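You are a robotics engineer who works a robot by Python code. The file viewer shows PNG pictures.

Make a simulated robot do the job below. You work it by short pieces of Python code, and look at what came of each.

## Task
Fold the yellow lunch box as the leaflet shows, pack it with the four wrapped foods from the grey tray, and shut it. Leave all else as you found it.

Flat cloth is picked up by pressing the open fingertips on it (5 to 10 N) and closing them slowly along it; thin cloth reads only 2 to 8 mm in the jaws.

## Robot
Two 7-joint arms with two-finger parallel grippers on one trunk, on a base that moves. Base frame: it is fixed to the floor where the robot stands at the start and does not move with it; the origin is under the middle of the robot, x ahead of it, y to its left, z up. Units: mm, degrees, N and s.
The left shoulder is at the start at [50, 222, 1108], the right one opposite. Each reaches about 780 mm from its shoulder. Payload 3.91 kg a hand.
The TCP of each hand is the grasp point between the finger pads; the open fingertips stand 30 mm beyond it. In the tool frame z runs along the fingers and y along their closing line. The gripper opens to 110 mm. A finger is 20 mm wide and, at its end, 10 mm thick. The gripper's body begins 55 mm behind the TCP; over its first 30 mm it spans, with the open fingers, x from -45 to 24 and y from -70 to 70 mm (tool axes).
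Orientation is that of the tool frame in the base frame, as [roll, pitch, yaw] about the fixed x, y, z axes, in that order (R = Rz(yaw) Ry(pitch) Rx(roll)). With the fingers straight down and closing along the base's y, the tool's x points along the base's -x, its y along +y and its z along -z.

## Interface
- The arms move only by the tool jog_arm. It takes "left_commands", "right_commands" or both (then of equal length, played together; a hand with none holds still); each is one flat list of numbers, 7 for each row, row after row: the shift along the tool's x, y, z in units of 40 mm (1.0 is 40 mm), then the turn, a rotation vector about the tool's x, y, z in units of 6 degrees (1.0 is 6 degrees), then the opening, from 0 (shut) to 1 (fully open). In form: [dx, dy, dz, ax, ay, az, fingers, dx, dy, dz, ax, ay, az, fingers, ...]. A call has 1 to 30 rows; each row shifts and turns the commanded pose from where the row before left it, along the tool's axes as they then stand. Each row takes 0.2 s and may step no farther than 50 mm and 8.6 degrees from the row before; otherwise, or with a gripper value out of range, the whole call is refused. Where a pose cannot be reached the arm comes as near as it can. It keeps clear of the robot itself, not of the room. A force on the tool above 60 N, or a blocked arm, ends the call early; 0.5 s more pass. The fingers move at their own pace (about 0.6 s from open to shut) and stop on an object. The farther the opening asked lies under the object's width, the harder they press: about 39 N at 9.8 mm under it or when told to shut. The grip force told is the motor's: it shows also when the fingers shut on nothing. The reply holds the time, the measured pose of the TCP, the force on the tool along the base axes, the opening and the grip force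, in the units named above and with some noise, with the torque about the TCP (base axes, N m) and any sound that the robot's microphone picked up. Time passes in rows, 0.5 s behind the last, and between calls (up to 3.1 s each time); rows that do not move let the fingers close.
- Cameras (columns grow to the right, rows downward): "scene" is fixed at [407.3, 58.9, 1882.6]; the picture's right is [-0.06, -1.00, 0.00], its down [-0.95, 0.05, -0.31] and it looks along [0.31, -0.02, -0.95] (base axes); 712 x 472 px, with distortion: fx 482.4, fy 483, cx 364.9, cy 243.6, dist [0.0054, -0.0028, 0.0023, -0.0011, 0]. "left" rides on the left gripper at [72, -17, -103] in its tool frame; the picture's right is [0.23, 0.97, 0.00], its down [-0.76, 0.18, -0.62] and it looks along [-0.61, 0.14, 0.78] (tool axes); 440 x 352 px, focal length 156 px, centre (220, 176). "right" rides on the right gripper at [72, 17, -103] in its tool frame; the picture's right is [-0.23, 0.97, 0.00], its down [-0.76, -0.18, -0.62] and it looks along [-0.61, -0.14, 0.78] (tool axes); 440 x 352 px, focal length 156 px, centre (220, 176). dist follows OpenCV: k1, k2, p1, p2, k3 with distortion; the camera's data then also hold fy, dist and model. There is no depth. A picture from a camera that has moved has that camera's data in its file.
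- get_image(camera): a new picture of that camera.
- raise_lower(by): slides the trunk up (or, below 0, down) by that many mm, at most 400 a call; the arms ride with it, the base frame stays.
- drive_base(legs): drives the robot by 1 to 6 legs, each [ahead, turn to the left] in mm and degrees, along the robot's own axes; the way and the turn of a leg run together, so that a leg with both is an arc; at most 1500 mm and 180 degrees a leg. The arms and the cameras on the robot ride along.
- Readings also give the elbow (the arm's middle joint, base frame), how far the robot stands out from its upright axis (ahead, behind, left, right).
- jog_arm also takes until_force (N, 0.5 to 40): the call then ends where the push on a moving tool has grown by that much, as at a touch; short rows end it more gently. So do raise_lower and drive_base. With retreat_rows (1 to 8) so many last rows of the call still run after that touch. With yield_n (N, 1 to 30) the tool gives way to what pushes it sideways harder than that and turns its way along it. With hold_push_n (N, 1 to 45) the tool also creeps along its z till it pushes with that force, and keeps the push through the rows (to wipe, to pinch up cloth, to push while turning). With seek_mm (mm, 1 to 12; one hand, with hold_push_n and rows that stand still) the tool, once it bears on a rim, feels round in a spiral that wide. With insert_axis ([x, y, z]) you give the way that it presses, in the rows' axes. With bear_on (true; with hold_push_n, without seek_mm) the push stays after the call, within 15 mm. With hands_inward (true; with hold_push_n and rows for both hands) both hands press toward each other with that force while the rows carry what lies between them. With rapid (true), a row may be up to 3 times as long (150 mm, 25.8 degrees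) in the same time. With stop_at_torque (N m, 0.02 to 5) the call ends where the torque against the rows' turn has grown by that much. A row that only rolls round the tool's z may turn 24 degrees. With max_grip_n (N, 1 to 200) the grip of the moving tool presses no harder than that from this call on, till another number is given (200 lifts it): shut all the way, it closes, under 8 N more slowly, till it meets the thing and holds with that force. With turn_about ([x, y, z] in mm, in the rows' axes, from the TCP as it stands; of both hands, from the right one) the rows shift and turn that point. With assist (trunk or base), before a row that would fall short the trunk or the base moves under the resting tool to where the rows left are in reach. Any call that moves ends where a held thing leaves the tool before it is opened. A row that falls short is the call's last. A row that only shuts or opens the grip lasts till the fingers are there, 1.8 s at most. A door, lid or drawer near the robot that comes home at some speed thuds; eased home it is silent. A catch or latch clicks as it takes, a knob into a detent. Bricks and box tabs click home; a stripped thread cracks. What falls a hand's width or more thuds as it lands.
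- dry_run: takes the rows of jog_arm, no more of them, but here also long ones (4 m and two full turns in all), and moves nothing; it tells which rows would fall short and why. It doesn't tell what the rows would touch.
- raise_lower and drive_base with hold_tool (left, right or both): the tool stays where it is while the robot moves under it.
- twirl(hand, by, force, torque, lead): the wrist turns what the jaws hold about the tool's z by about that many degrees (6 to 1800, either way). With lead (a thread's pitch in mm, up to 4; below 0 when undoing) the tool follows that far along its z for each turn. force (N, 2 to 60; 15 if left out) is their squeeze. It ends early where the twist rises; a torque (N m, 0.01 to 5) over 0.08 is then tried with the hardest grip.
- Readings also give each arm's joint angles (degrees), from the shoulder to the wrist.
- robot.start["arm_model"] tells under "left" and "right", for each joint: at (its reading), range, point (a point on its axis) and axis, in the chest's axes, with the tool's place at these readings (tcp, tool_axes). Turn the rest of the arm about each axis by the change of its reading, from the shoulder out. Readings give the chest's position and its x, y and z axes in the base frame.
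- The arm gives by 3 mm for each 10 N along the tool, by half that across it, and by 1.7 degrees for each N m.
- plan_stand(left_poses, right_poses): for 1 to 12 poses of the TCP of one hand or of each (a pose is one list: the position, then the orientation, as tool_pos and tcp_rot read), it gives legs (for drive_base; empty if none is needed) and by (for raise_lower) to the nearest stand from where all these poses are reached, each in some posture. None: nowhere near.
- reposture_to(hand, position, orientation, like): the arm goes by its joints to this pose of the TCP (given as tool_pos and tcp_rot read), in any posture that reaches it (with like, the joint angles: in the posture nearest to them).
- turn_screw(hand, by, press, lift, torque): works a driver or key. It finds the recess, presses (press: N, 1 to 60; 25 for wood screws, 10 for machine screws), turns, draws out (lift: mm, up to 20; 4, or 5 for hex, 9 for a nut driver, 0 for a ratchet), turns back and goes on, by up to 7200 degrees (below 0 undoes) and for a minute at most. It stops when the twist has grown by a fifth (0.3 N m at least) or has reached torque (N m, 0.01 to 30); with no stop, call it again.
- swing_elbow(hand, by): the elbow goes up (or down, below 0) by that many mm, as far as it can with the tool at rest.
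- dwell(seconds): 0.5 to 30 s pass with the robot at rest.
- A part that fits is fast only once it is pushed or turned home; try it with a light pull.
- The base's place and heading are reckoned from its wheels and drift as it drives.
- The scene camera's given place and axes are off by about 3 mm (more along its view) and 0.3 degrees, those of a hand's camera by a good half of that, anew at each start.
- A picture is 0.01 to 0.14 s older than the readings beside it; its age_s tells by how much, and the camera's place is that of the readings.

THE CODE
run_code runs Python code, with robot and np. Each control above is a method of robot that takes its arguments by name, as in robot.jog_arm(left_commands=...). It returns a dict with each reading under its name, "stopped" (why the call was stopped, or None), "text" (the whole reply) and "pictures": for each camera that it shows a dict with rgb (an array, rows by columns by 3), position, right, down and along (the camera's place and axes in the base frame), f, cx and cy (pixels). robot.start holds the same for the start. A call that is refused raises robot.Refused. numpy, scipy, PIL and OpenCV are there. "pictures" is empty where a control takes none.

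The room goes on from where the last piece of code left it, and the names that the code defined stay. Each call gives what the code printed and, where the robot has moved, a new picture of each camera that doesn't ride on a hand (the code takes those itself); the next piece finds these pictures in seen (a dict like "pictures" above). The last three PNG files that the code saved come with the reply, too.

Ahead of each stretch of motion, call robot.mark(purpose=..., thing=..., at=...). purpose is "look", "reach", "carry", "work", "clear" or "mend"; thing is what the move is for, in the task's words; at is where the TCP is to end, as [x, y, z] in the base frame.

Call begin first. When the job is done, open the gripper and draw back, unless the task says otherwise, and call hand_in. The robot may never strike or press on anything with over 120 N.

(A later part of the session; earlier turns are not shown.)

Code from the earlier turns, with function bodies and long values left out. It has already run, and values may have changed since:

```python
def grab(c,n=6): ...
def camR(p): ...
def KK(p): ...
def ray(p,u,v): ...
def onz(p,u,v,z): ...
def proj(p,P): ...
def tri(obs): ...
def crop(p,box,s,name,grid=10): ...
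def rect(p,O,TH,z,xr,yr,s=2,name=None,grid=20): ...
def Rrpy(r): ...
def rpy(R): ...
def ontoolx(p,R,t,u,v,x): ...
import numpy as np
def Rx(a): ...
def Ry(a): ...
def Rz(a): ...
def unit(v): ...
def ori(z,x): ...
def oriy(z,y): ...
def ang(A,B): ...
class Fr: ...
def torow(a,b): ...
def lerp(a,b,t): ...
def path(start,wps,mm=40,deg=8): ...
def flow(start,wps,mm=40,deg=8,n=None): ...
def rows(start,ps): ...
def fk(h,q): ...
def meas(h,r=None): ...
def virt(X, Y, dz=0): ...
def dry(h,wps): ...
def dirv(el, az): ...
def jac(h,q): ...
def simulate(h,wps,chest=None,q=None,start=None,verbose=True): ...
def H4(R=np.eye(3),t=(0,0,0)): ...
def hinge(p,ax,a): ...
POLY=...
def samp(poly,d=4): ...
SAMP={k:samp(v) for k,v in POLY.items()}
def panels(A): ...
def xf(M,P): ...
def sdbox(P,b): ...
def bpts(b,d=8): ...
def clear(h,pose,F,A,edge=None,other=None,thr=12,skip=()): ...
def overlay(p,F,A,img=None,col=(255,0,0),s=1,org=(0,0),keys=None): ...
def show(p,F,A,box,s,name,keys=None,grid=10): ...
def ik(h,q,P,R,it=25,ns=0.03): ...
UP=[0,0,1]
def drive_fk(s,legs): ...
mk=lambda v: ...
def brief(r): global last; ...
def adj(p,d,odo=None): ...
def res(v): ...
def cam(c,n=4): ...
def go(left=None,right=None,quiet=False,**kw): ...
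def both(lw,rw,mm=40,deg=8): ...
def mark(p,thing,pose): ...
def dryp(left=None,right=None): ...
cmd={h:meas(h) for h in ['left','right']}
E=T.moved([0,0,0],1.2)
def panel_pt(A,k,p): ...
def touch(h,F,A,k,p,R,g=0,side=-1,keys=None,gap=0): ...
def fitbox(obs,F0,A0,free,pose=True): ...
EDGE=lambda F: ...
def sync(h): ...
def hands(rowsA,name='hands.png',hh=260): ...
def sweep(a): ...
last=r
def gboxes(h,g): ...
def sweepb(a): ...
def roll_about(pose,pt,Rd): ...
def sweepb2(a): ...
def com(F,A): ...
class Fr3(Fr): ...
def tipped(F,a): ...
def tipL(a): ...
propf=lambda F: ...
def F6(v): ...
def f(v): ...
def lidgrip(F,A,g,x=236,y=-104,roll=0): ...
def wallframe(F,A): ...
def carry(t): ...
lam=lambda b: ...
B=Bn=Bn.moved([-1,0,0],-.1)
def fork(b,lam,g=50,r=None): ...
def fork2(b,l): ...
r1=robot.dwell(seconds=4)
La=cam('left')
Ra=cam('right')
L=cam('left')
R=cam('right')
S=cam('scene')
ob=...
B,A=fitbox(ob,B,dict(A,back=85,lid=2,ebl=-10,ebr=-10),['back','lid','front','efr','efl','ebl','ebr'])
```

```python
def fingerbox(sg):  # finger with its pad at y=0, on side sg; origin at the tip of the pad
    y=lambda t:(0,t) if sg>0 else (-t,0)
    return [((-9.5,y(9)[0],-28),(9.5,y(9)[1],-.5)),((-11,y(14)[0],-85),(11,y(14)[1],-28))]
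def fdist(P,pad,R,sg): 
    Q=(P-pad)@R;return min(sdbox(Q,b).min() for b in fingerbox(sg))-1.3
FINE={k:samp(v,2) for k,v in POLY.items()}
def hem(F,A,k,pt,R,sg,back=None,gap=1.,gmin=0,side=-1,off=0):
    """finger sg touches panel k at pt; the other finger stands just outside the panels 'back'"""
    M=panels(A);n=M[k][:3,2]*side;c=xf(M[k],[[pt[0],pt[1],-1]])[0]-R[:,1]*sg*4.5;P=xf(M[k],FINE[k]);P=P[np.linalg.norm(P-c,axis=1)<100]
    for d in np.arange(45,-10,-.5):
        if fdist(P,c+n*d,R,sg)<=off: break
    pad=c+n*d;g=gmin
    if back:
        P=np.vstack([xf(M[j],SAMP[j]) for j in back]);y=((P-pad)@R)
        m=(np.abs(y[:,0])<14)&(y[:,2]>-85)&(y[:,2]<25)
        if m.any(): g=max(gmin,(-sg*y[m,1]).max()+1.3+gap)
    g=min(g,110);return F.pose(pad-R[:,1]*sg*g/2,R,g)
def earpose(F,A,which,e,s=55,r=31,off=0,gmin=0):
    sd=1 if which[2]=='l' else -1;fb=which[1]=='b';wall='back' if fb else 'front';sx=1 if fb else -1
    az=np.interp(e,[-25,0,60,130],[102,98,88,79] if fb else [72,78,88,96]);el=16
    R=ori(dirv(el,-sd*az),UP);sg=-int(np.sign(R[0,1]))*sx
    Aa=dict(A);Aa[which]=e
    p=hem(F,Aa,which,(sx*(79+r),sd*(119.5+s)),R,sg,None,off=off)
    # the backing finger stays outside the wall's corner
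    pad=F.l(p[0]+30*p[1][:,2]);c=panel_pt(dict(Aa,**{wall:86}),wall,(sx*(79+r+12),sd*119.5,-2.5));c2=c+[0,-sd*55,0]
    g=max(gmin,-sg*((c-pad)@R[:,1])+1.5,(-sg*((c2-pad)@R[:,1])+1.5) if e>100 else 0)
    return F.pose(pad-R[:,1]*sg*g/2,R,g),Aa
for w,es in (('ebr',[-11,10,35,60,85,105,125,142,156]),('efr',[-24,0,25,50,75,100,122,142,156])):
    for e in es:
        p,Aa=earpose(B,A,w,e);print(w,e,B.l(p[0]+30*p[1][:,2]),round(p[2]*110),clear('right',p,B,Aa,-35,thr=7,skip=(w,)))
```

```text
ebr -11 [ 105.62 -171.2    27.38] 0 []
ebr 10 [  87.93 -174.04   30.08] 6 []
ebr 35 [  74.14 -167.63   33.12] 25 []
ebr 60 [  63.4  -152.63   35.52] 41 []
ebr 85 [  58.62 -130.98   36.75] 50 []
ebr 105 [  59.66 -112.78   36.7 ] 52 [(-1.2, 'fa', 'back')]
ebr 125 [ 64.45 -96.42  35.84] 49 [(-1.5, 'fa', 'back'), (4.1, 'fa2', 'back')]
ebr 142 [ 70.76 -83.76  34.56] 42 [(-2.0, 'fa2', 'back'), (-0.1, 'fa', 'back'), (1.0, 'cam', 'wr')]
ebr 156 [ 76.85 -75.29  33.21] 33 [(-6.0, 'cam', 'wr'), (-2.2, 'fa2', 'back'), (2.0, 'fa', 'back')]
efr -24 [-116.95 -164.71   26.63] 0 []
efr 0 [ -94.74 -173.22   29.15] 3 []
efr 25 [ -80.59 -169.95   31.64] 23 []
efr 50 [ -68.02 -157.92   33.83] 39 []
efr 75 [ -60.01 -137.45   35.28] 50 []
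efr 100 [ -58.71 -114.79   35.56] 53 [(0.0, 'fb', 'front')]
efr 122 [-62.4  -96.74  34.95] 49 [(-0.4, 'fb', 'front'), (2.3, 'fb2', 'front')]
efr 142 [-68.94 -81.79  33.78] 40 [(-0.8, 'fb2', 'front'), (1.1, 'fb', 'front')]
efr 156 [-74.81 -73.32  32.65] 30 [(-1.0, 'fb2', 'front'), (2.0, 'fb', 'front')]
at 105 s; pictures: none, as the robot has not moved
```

```python
import inspect, os
names=[k for k,v in globals().items() if inspect.isfunction(v)]
print(POLY)
print(A, B.o,B.th)
ps,pl,pr=cam('scene'),cam('left'),cam('right')
crop(ps,(0,0,712,472),2,'s.png',50)
hands([(pl,pr,B,A)],hh=352)
print(last['text'])
```

```text
{'base': [(-79, -123), (79, -123), (79, 123), (-79, 123)], 'front': [(-79, -119.5), (-152, -119.5), (-152, 119.5), (-79, 119.5)], 'back': [(79, -119.5), (151, -119.5), (151, 119.5), (79, 119.5)], 'lid': [(151, -111), (306, -111), (306, 111), (151, 111)], 'tuck': [(306, -107), (358, -107), (369, -101), (373, -90), (373, 90), (369, 101), (358, 107), (306, 107)], 'efl': [(-82, 119.5), (-82, 194), (-133, 194), (-146, 170), (-149, 119.5)], 'ebl': [(82, 119.5), (82, 194), (133, 194), (146, 170), (149, 119.5)], 'wl': [(153, 111), (162, 134), (185, 156), (220, 175), (277, 175), (300, 111)], 'sl': [(-80, 123), (80, 123), (80, 196), (-80, 196)], 'rl': [(-76, 196), (76, 196), (76, 203), (-76, 203)], 'il': [(-76, 203), (76, 203), (72.5, 273), (-72.5, 273)], 'efr': [(-82, -119.5), (-82, -194), (-133, -194), (-146, -170), (-149, -119.5)], 'ebr': [(82, -119.5), (82, -194), (133, -194), (146, -170), (149, -119.5)], 'wr': [(153, -111), (162, -134), (185, -156), (220, -175), (277, -175), (300, -111)], 'sr': [(-80, -123), (80, -123), (80, -196), (-80, -196)], 'rr': [(-76, -196), (76, -196), (76, -203), (-76, -203)], 'ir': [(-76, -203), (76, -203), (72.5, -273), (-72.5, -273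)]}
{'back': 82.6, 'lid': 6.2, 'front': 84.0, 'efr': -23.6, 'efl': -27.5, 'edge': 0, 'tip': 0, 'ebl': -12.9, 'ebr': -11.0} [ 521.66 -108.9   842.8 ] -19.91452637892023
time: 105.2
left_tool_pos: [617.5, 103.4, 871.7]
left_tcp_rot: [-179.7, -38.7, -105.5]
left_force: [-1.3, 2.2, 27.8]
left_torque: [-0.15, 0.43, -0.01]
left_opening: 60.4
left_gripper_force: 0.1
left_joint angles: [62.9, 70.6, -75.7, 109.5, 110.2, -57.7, 122.0]
left_elbow: [487.0, 449.7, 1062.1]
right_tool_pos: [582.6, -269.4, 992.1]
right_tcp_rot: [-90.4, -73.1, -18.3]
right_force: [-1.1, -1.0, -0.4]
right_torque: [-0.01, -0.04, -0.02]
right_opening: 50.6
right_gripper_force: 0.0
right_joint angles: [38.8, 30.5, -18.9, 77.1, -55.2, 82.7, -55.3]
right_elbow: [248.3, -384.3, 920.5]
right joints allow a turn about the tool's z of: [280.0, -120.0]
trunk travel left (down, up): [-353.0, 129.0]
robot x, y, heading: [164.9, 40.9, -20.7]
stands out: [562.0, 293.0, 561.0, 435.0]
chest position: [165.1, 39.8, 1111.6]
chest axes: [[0.9367, -0.35, 0.002], [0.35, 0.9367, 0.0008], [-0.0021, -0.0001, 1.0]]
at 105 s; pictures: s.png, hands.png
```

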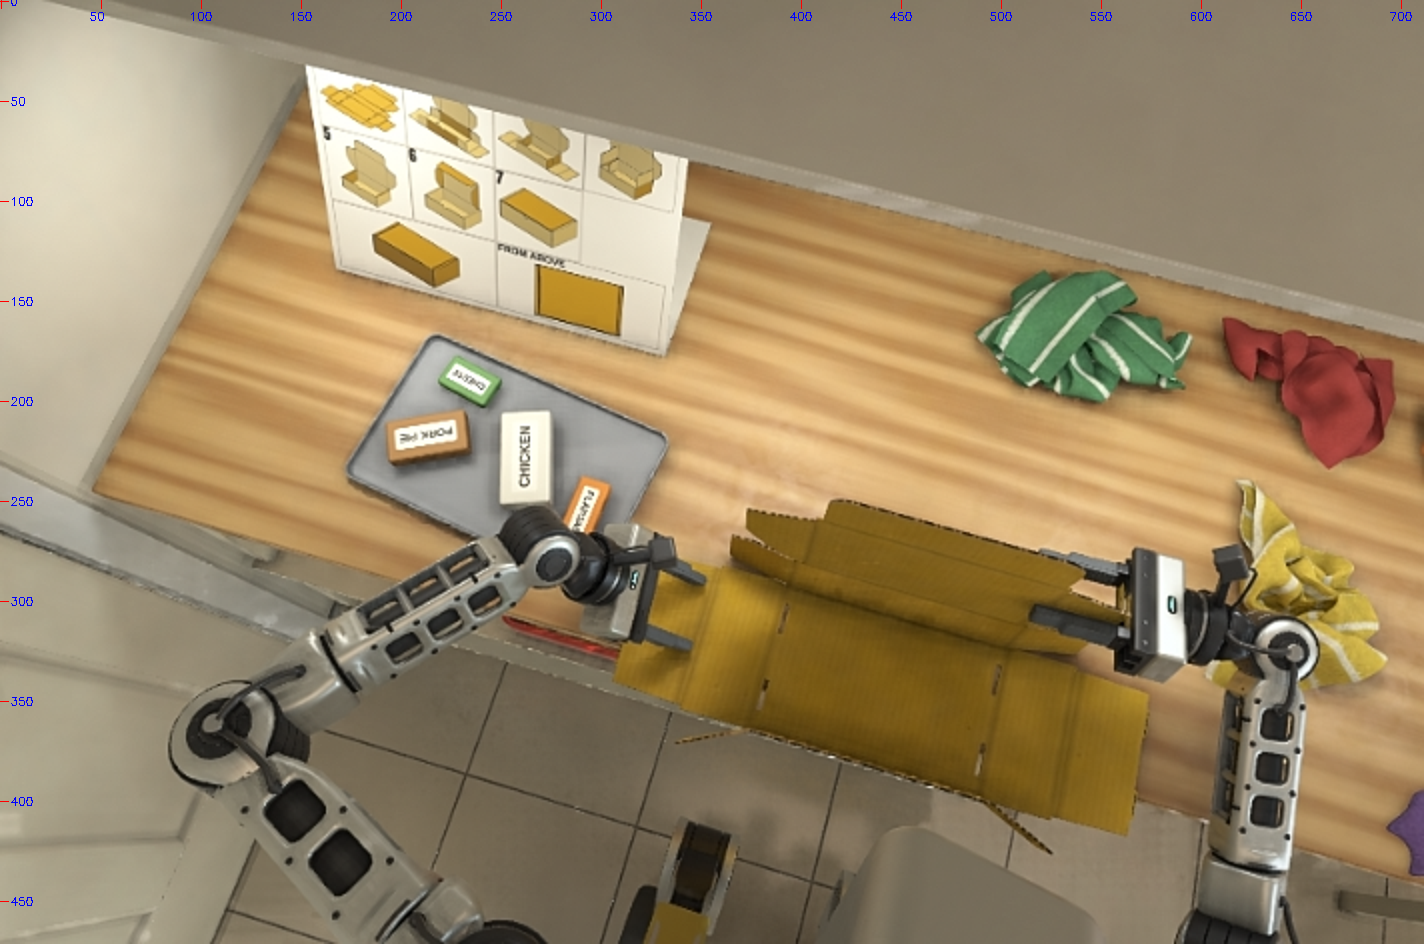

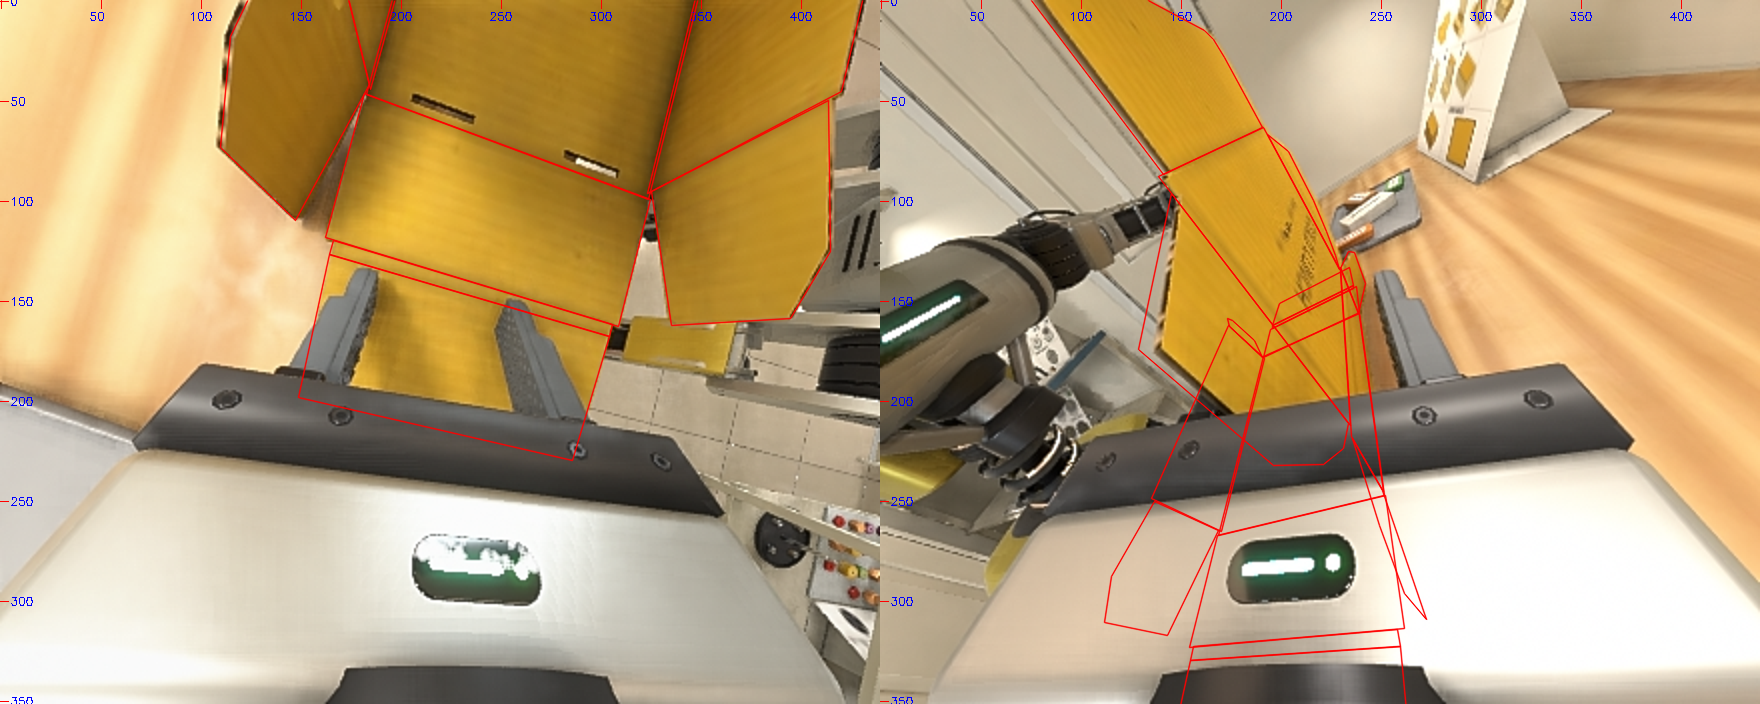

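View /workdir/runs/start0/leaf.png

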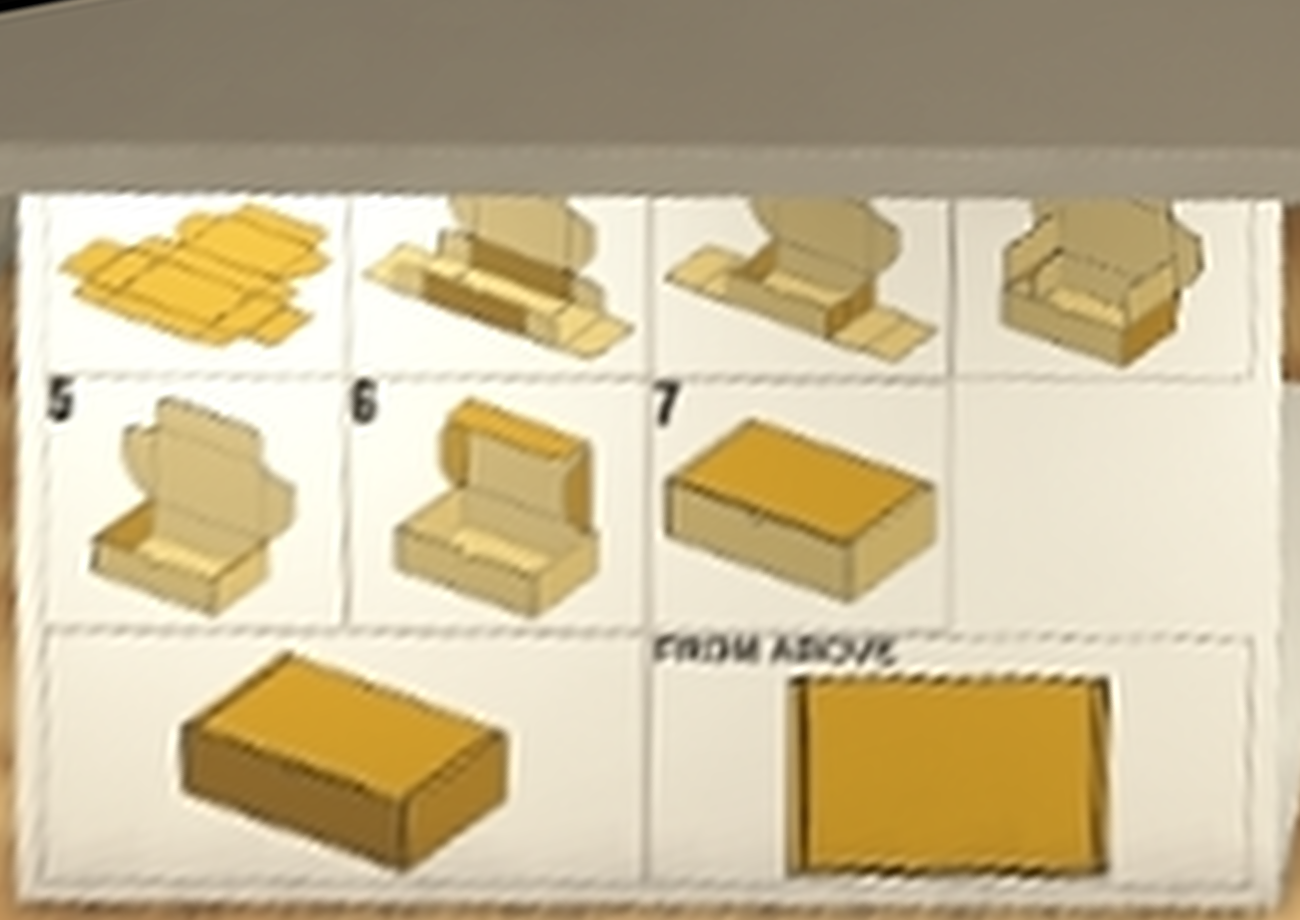

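```python
def earpose(F,A,which,e,s=55,off=0,gmin=0,wallback=86):
    sd=1 if which[2]=='l' else -1;fb=which[1]=='b';wall='back' if fb else 'front';sx=1 if fb else -1
    az=np.interp(e,[-25,0,60,120,156],[104,101,88,79,72] if fb else [68,76,88,95,98])
    el=np.interp(e,[15,100,156],[31,16,13] if fb else [31,18,18]);r=np.interp(e,[15,100,156],[17,31,35] if fb else [17,30,30])
    R=ori(dirv(el,-sd*az),UP);sg=-int(np.sign(R[0,1]))*sx
    Aa=dict(A);Aa[which]=e;Aa[wall]=np.interp(e,[0,30,90,110],[A[wall],90,90,wallback])
    p=hem(F,Aa,which,(sx*(79+r),sd*(119.5+s)),R,sg,None,off=off)
    pad=F.l(p[0]+30*p[1][:,2]);c=panel_pt(dict(Aa,**{wall:wallback}),wall,(sx*(79+r+12),sd*119.5,-2.5));c2=c+[0,-sd*55,0]
    g=max(gmin,(-sg*((c-pad)@R[:,1])+1.5)*np.interp(e,[30,70],[0,1]),(-sg*((c2-pad)@R[:,1])+1.5) if e>100 else 0)
    return F.pose(pad-R[:,1]*sg*g/2,R,g),Aa
def tipB(p,F=None): return (F or B).l(p[0]+30*p[1][:,2]).round(1)
for w,e0 in(('ebr',-11),('efr',-24)):
    for e in [e0,5,20,35,50,65,80,95,110,125,140,150,156]:
        p,Aa=earpose(B,A,w,e)
        print(w,e,tipB(p),round(p[2]*110),clear('right',p,B,Aa,edge=-35,thr=6))
```

```text
ebr -11 [ 108.6 -170.    12.9] 0 [(-0.1, 'fb2', 'ebr'), (5.2, 'fb', 'ebr')]
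ebr 5 [  87.9 -174.2   15.6] 0 [(0.1, 'fb2', 'ebr'), (0.7, 'fb', 'ebr')]
ebr 20 [  72.  -173.1   17.3] 0 [(0.2, 'fb', 'ebr'), (5.3, 'fb2', 'ebr')]
ebr 35 [  59.5 -168.2   19.3] 4 [(0.7, 'fb', 'ebr')]
ebr 50 [  55.3 -159.8   21.8] 19 [(0.9, 'fb', 'ebr')]
ebr 65 [  56.6 -148.9   24.2] 41 [(0.4, 'fb', 'ebr')]
ebr 80 [  56.6 -136.7   26.7] 53 [(0.8, 'fb', 'ebr')]
ebr 95 [  56.5 -122.3   30.1] 56 [(0.2, 'fb', 'ebr'), (5.2, 'fa', 'back'), (5.2, 'fa', 'ebr')]
ebr 110 [  59.5 -109.2   34.3] 54 [(0.6, 'fb', 'ebr'), (1.8, 'fa', 'back'), (1.8, 'fa', 'ebr')]
ebr 125 [ 63.6 -97.5  35. ] 51 [(0.8, 'fb', 'ebr'), (1.6, 'fa', 'back'), (1.6, 'fa', 'ebr')]
ebr 140 [ 69.6 -87.4  35.5] 47 [(0.8, 'fb', 'ebr'), (1.4, 'fa2', 'back'), (1.4, 'fa2', 'ebr'), (2.2, 'fa', 'back'), (2.2, 'fa', 'ebr')]
ebr 150 [ 74.7 -81.6  35.7] 42 [(0.7, 'fb', 'ebr'), (1.3, 'fa2', 'back'), (1.3, 'fa2', 'ebr'), (4.0, 'fa', 'back'), (5.0, 'cam', 'wr'), (5.2, 'fa', 'ebr')]
ebr 156 [ 78.  -78.5  35.8] 39 [(0.5, 'fb', 'ebr'), (1.3, 'fa2', 'back'), (1.3, 'fa2', 'ebr'), (2.5, 'cam', 'wr'), (5.2, 'fa', 'back')]
efr -24 [-119.9 -162.4   12.2] 0 [(0.2, 'fa2', 'efr'), (5.7, 'fa', 'efr')]
efr 5 [ -87.  -173.9   15.7] 0 [(0.2, 'fa', 'efr'), (0.9, 'fa2', 'efr')]
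efr 20 [ -71.8 -172.8   17.2] 0 [(0.0, 'fa', 'efr')]
efr 35 [ -59.7 -167.8   19.1] 4 [(0.7, 'fa', 'efr')]
efr 50 [ -55.9 -158.8   21.4] 21 [(1.2, 'fa', 'efr')]
efr 65 [ -57.5 -147.1   23.6] 43 [(0.1, 'fa', 'efr')]
efr 80 [ -57.4 -133.7   25.9] 55 [(0.5, 'fa', 'efr')]
efr 95 [ -56.9 -119.4   29.2] 56 [(-0.1, 'fa', 'efr'), (4.2, 'fb', 'efr'), (4.2, 'fb', 'front')]
efr 110 [ -59.2 -106.5   32.6] 53 [(0.6, 'fa', 'efr'), (1.6, 'fb', 'front'), (1.7, 'fb', 'efr')]
efr 125 [-62.4 -94.8  32.3] 50 [(1.1, 'fa', 'efr'), (1.3, 'fb2', 'front'), (1.4, 'fb', 'efr'), (1.4, 'fb', 'front'), (1.4, 'fb2', 'efr')]
efr 140 [-67.7 -83.6  31.7] 43 [(0.3, 'fa', 'efr'), (1.1, 'fb2', 'efr'), (1.1, 'fb2', 'front'), (2.7, 'fb', 'front'), (4.8, 'fb', 'efr')]
efr 150 [-71.8 -77.6  31.2] 37 [(0.2, 'fa', 'efr'), (0.9, 'fb2', 'front'), (1.0, 'fb2', 'efr'), (3.6, 'fb', 'front')]
efr 156 [-74.6 -74.4  30.8] 33 [(0.1, 'fa', 'efr'), (0.9, 'fb2', 'efr'), (0.9, 'fb2', 'front'), (4.3, 'fb', 'front')]
at 105 s; pictures: none, as the robot has not moved
```

```python
def earpose(F,A,which,e,s=55,off=0,gmin=0,wallback=86):
    sd=1 if which[2]=='l' else -1;fb=which[1]=='b';wall='back' if fb else 'front';sx=1 if fb else -1
    az=np.interp(e,[-25,-11,5,60,120,156],[122,112,102,88,79,72] if fb else [56,65,76,88,95,98])
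    el=np.interp(e,[15,100,156],[31,16,13] if fb else [31,18,18]);r=np.interp(e,[15,100,156],[18,31,35] if fb else [18,30,30])
    R=ori(dirv(el,-sd*az),UP);sg=-int(np.sign(R[0,1]))*sx
    Aa=dict(A);Aa[which]=e;Aa[wall]=np.interp(e,[0,30,90,110],[A[wall],90,90,wallback])
    p=hem(F,Aa,which,(sx*(79+r),sd*(119.5+s)),R,sg,None,off=off)
    pad=F.l(p[0]+30*p[1][:,2]);c=panel_pt(dict(Aa,**{wall:wallback}),wall,(sx*(79+r+12),sd*119.5,-2.5));c2=c+[0,-sd*55,0]
    g=max(gmin,(-sg*((c-pad)@R[:,1])+1.5)*np.interp(e,[30,70],[0,1]),(-sg*((c2-pad)@R[:,1])+1.5) if e>100 else 0)
    return F.pose(pad-R[:,1]*sg*g/2,R,g),Aa
def chk(h,P,F,A,edge=-35,thr=6,other=None,skip=()):
    for i,p in enumerate(P):
        c=clear(h,p,F,A,edge=edge,thr=thr,other=other,skip=skip)
        if c: print(i,tipB(p,F),round(p[2]*110),c[:4])
c0=cmd['right'];print(tipB(c0),(B.R.T@c0[1]).round(2))
R0=B.R.T@c0[1]
w1=B.pose(tipB(c0)+[2,-60,-3],R0,50)
w2=B.pose([122,-195,110],ori(dirv(10,98),UP),30)
w3=B.pose([128,-186,45],ori(dirv(26,108),UP),0)
s0,_=earpose(B,A,'ebr',-11,off=5)
P1=flow(c0,[w1,w2,w3,s0],32,7)
chk('right',P1,B,A,thr=8)
sw=[earpose(B,A,'ebr',e)[0] for e in (-11,-3,5,13,21,29,37,45)]
P2=flow(s0,sw,9,4)
print(len(P1),len(P2));print(dryp(right=P1+P2))
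simulate('right',[w1,w2,w3,s0]+[earpose(B,A,'ebr',e)[0] for e in (20,60,100,130,156)])
```

```text
[ 111.8 -100.7  151.8] [[ 0.29  0.96 -0.02]
 [ 0.01  0.02  1.  ]
 [ 0.96 -0.29 -0.  ]]
0 [ 112.8 -131.8  150.3] 50 [(-2.8, 'fb2', 'wr'), (-2.2, 'fb', 'wr')]
1 [ 114.  -161.5  147.9] 50 [(-3.0, 'fb', 'wr')]
2 [ 116.5 -172.5  135.4] 43 [(-2.0, 'fb', 'wr')]
8 [ 110.5 -168.9   13.6] 0 [(5.2, 'fb2', 'ebr'), (7.7, 'fa', 'table'), (7.7, 'fb', 'table'), (7.9, 'fb', 'ebr')]
9 8
every row is in reach
right 0 [ 42  37 -20  69 -48  89 -61] err 0 0 worst 0 elb [ 225. -394. -170.] wr [ 510. -392. -120.]
right 1 [ 53  37 -31  51 -53 102 -87] err 0 0 worst 0 elb [ 257. -392. -132.] wr [ 544. -420. -121.]
right 2 [  65   31  -50   36  -61  107 -102] err 0 0 worst 0 elb [ 294. -361. -101.] wr [ 580. -384. -127.]
right 3 [  62   33  -56   45  -62  102 -102] err 0 0 worst 0 elb [ 285. -368. -111.] wr [ 572. -354. -142.]
right 4 [ 49  50 -52  76 -55  82 -87] err 0 0 worst 0 elb [ 210. -442. -123.] wr [ 490. -373. -140.]
right 5 [ 38  57 -47  89 -49  66 -84] err 0 0 worst 0 elb [ 169. -463. -129.] wr [ 439. -368. -159.]
right 6 [ 32  56 -45  95 -46  55 -84] err 0 0 worst 0 elb [ 158. -460. -144.] wr [ 418. -339. -176.]
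right 7 [ 31  54 -46  99 -48  46 -81] err 0 0 worst 0 elb [ 158. -456. -151.] wr [ 408. -315. -179.]
right 8 [ 31  53 -47 101 -50  38 -78] err 0 0 worst 0 elb [ 160. -450. -158.] wr [ 402. -295. -184.]
at 105 s; pictures: scene
```

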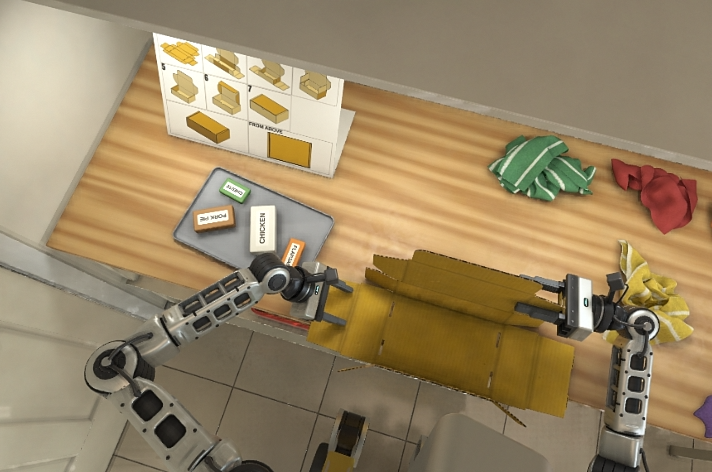

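```python
w1=B.pose(tipB(c0)+[-4,-84,-3],R0,52)
w2=B.pose([120,-196,100],ori(dirv(12,99),UP),26)
P1=flow(c0,[w1,w2,w3,s0],32,7)
chk('right',P1,B,A,thr=5)
mark('reach','right back ear of the lunch box',s0)
r=go(right=P1)
ps,pl,pr=cam('scene'),cam('left'),cam('right')
show(ps,B,A,(300,220,620,440),4,'s.png',grid=20)
hands([(pl,pr,B,A)])
```

```text
0 [ 110.3 -130.8  150.8] 51 [(-0.7, 'fb2', 'wr'), (0.6, 'fb', 'wr')]
1 [ 108.9 -160.8  149.7] 51 [(2.1, 'fb', 'wr')]
t 107.7 stopped None
  left tip [ 19.5 213.6   5.5] err [ 0.7  1.3 12.8] 0.9 F [-2.1  1.6 26.9] T [-0.28  0.38 -0.02] open 60.4 0.4 q [ 63  71 -76 110 110 -58 122]
  right tip [ 110.8 -169.1   13.1] err [ 0.4 -0.1 -0.6] 0.3 F [-0.1 -0.3 -0.3] T [-0.02 -0.03  0.03] open 0.2 28.7 q [  57   28  -36   44  -78  109 -100]
  >> right joints allow a turn about the tool's z of: [270.0, -70.0]
at 108 s; pictures: scene, s.png, hands.png
```

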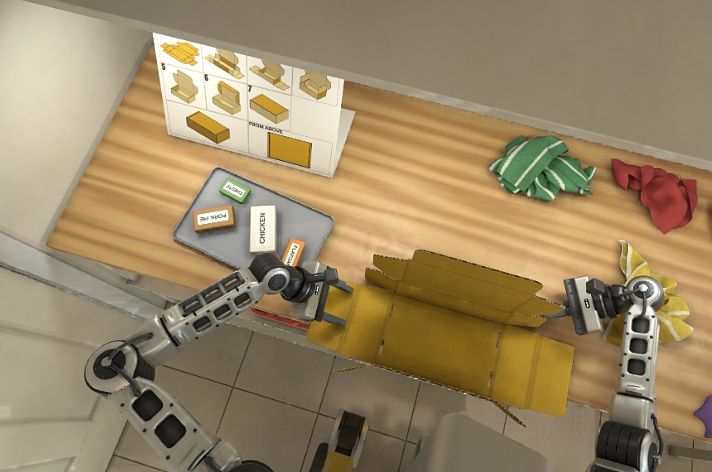

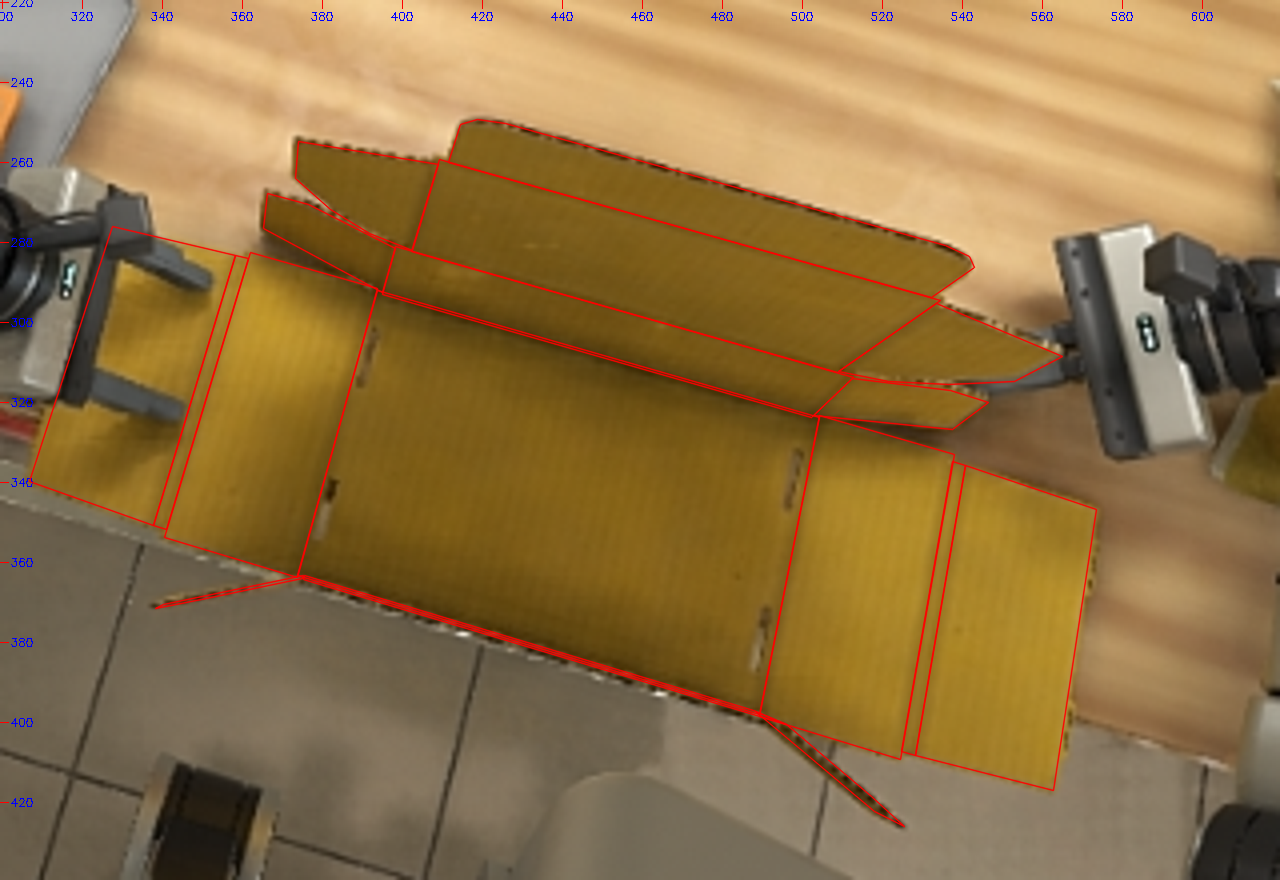

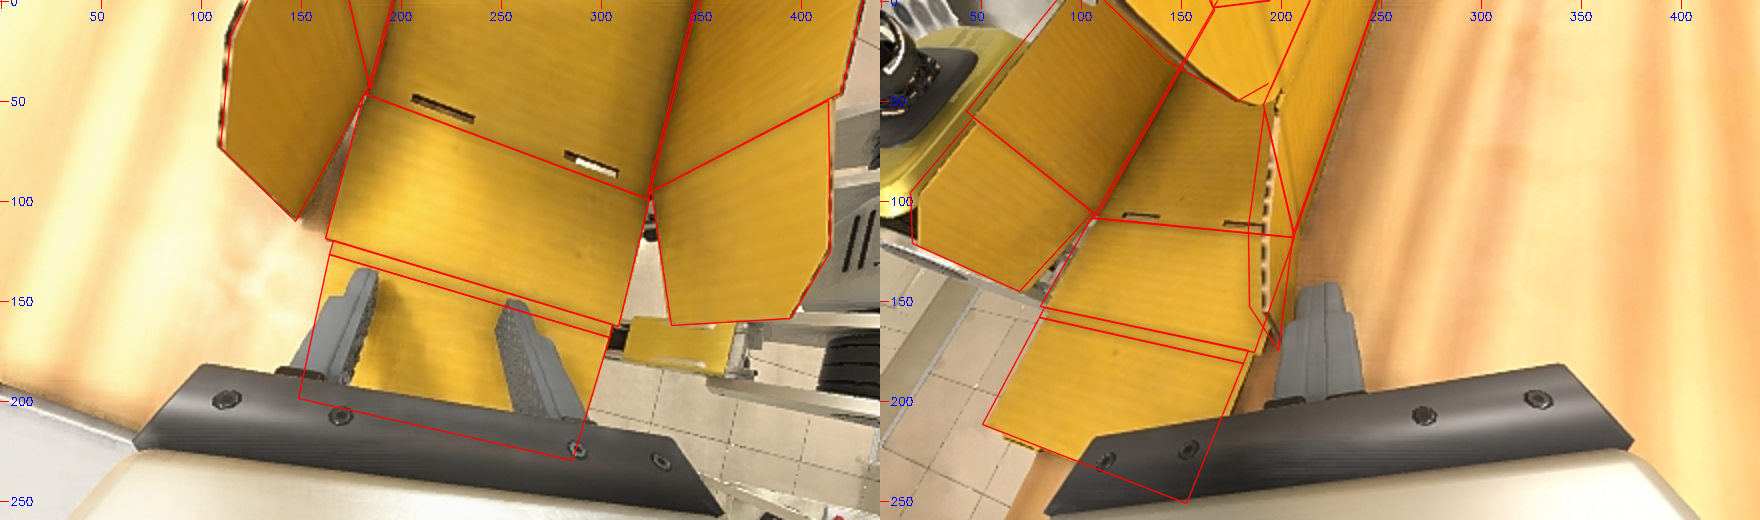

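```python
end,Aa=earpose(B,A,'ebr',152)
mark('work','right back ear of the lunch box',end)
P2=flow(cmd['right'],sw,10,5)
r=go(right=P2)
Aa=earpose(B,A,'ebr',45)[1]
ps,pl,pr=cam('scene'),cam('left'),cam('right')
show(ps,B,Aa,(300,220,620,440),4,'s.png',grid=20)
hands([(pl,pr,B,Aa)])
```

```text
t 110.3 stopped None
  left tip [ 19.4 213.4   5.5] err [ 0.8  1.2 12.8] 0.8 F [-1.5  2.1 27.1] T [-0.29  0.38 -0.07] open 60.4 0.2 q [ 63  70 -76 109 110 -58 122]
  right tip [  57.  -161.8   19.4] err [ 1.   0.9 -2.1] 0.3 F [-0.  -1.4  0.5] T [-0.03  0.04 -0.02] open 14.0 0.0 q [ 29  45 -25  85 -66  83 -78]
  >> right joints allow a turn about the tool's z of: [260.0, -90.0]
at 110 s; pictures: scene, s.png, hands.png
```

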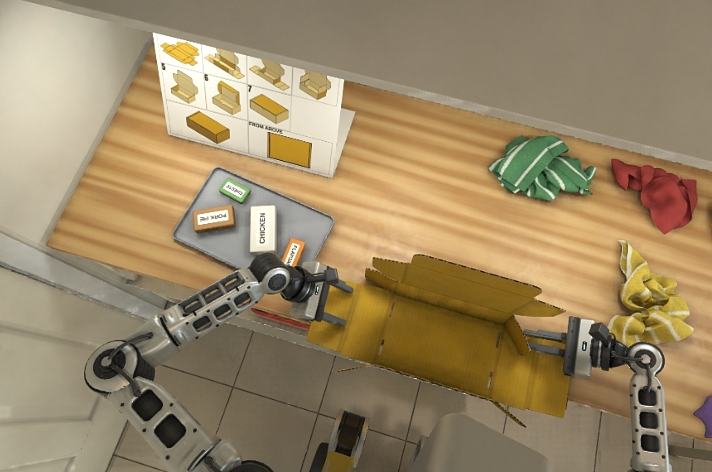

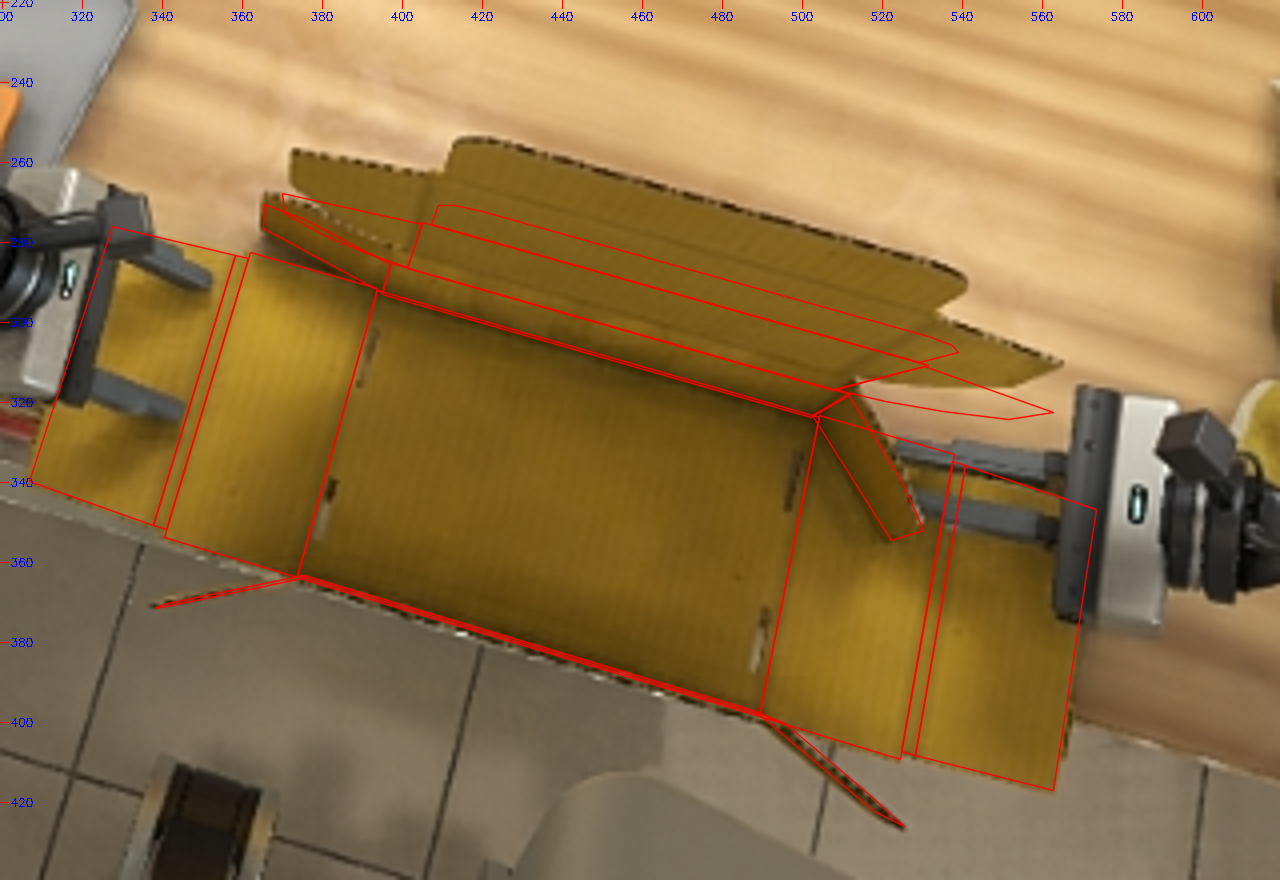

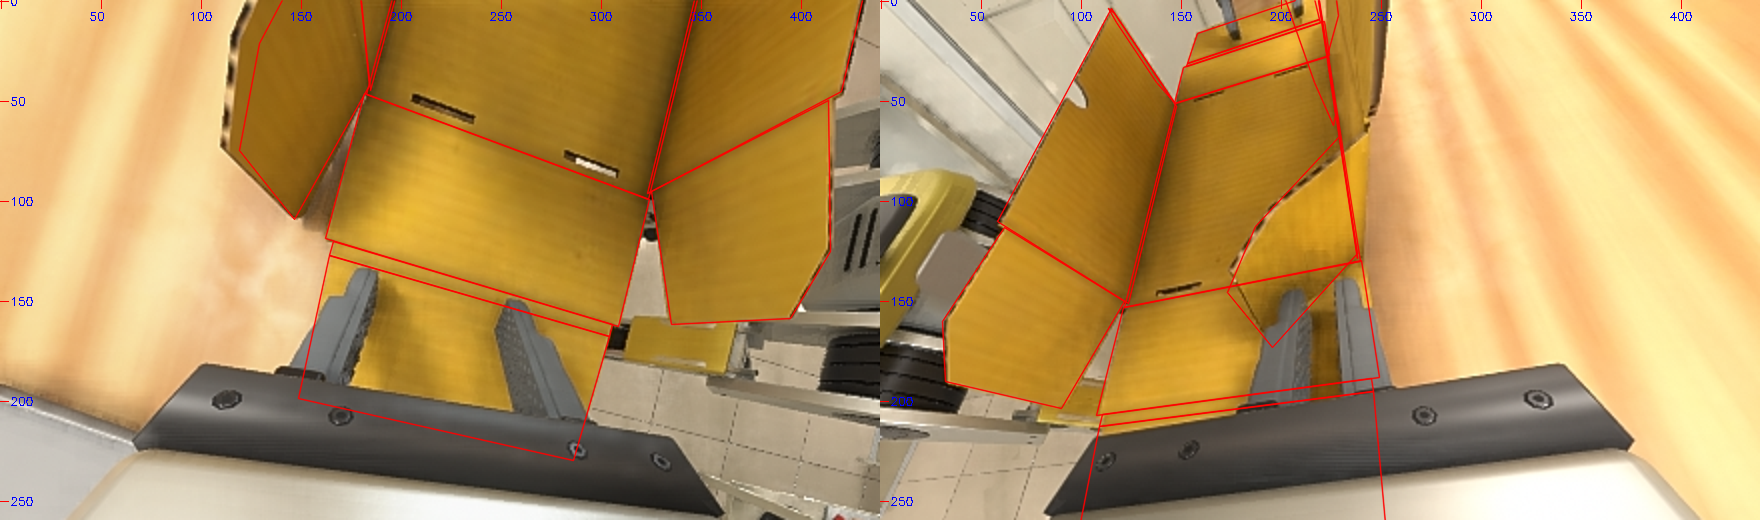

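```python
def earpose(F,A,which,e,s=55,off=0,gmin=0,wallback=87):
    sd=1 if which[2]=='l' else -1;fb=which[1]=='b';wall='back' if fb else 'front';sx=1 if fb else -1
    az=np.interp(e,[-25,-11,5,60,120,156],[122,112,102,88,79,72] if fb else [56,65,76,88,95,98])
    el=np.interp(e,[15,100,156],[31,16,13] if fb else [31,18,18]);r=np.interp(e,[15,100,156],[18,31,35] if fb else [18,30,30])
    R=ori(dirv(el,-sd*az),UP);sg=-int(np.sign(R[0,1]))*sx
    Aa=dict(A);Aa[which]=e;Aa[wall]=np.interp(e,[0,90,130],[A[wall],A[wall],wallback])
    p=hem(F,Aa,which,(sx*(79+r),sd*(119.5+s)),R,sg,None,off=off)
    pad=F.l(p[0]+30*p[1][:,2]);c=panel_pt(dict(Aa,**{wall:wallback}),wall,(sx*(79+r+12),sd*119.5,-2.5));c2=c+[0,-sd*55,0]
    g=max(gmin,(-sg*((c-pad)@R[:,1])+1.5)*np.interp(e,[30,80],[0,1]),(-sg*((c2-pad)@R[:,1])+1.5) if e>100 else 0)
    g+=np.interp(e,[50,85,105,120,135],[0,13,13,6,0])
    return F.pose(pad-R[:,1]*sg*g/2,R,g),Aa
A['back']=84
es=[55,65,75,85,95,105,115,125,135,143,149,154]
sw2=[]
for e in es:
    p,Aa=earpose(B,A,'ebr',e);sw2.append(p);print(e,tipB(p),round(p[2]*110),clear('right',p,B,Aa,edge=-35,thr=4))
r=go(right=sw2+[sw2[-1]]*5)
ps,pl,pr=cam('scene'),cam('left'),cam('right')
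show(ps,B,Aa,(300,220,620,440),4,'s.png',grid=20)
hands([(pl,pr,B,Aa)])
```

```text
55 [  55.5 -156.6   27.3] 21 [(0.4, 'fb', 'ebr')]
65 [  57.1 -149.3   29.5] 36 [(0.2, 'fb', 'ebr')]
75 [  60.8 -140.8   31.4] 52 [(0.0, 'fb', 'ebr')]
85 [  64.  -132.4   33.2] 64 [(1.0, 'fb', 'ebr')]
95 [  64.  -122.9   34.5] 65 [(0.2, 'fb', 'ebr')]
105 [  64.9 -114.3   34.8] 66 [(0.8, 'fb', 'ebr')]
115 [  64.4 -105.6   34.7] 61 [(0.6, 'fb', 'ebr')]
125 [ 65.  -97.9  34.5] 55 [(0.8, 'fb', 'ebr')]
135 [ 66.6 -90.7  34.7] 48 [(0.9, 'fb', 'ebr'), (1.6, 'fa', 'back'), (1.6, 'fa2', 'back'), (1.6, 'fa2', 'ebr'), (1.7, 'fa', 'ebr')]
143 [ 70.3 -85.5  34.9] 45 [(0.7, 'fb', 'ebr'), (1.5, 'fa2', 'back'), (1.5, 'fa2', 'ebr'), (2.6, 'fa', 'back'), (2.6, 'fa', 'ebr')]
149 [ 73.4 -82.1  35.1] 43 [(0.6, 'fb', 'ebr'), (1.5, 'fa2', 'back'), (1.5, 'fa2', 'ebr'), (3.7, 'fa', 'back')]
154 [ 76.1 -79.5  35.3] 40 [(0.5, 'fb', 'ebr'), (1.5, 'fa2', 'back'), (1.5, 'fa2', 'ebr'), (2.7, 'cam', 'wr')]
t 113.8 stopped None
  left tip [ 19.4 213.4   5.5] err [ 0.8  1.2 12.8] 0.8 F [-2.3  1.4 27.5] T [-0.26  0.33 -0.05] open 60.4 0.4 q [ 63  70 -76 109 110 -58 122]
  right tip [ 75.8 -77.2  32.7] err [-0.1  2.2 -2.7] 0.5 F [ 0.6 -0.2 -0.4] T [-0.02  0.   -0.02] open 40.3 0.5 q [ 16  39 -22 101 -72  54 -67]
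  >> right joints allow a turn about the tool's z of: [320.0, -100.0]
at 114 s; pictures: scene, s.png, hands.png
```

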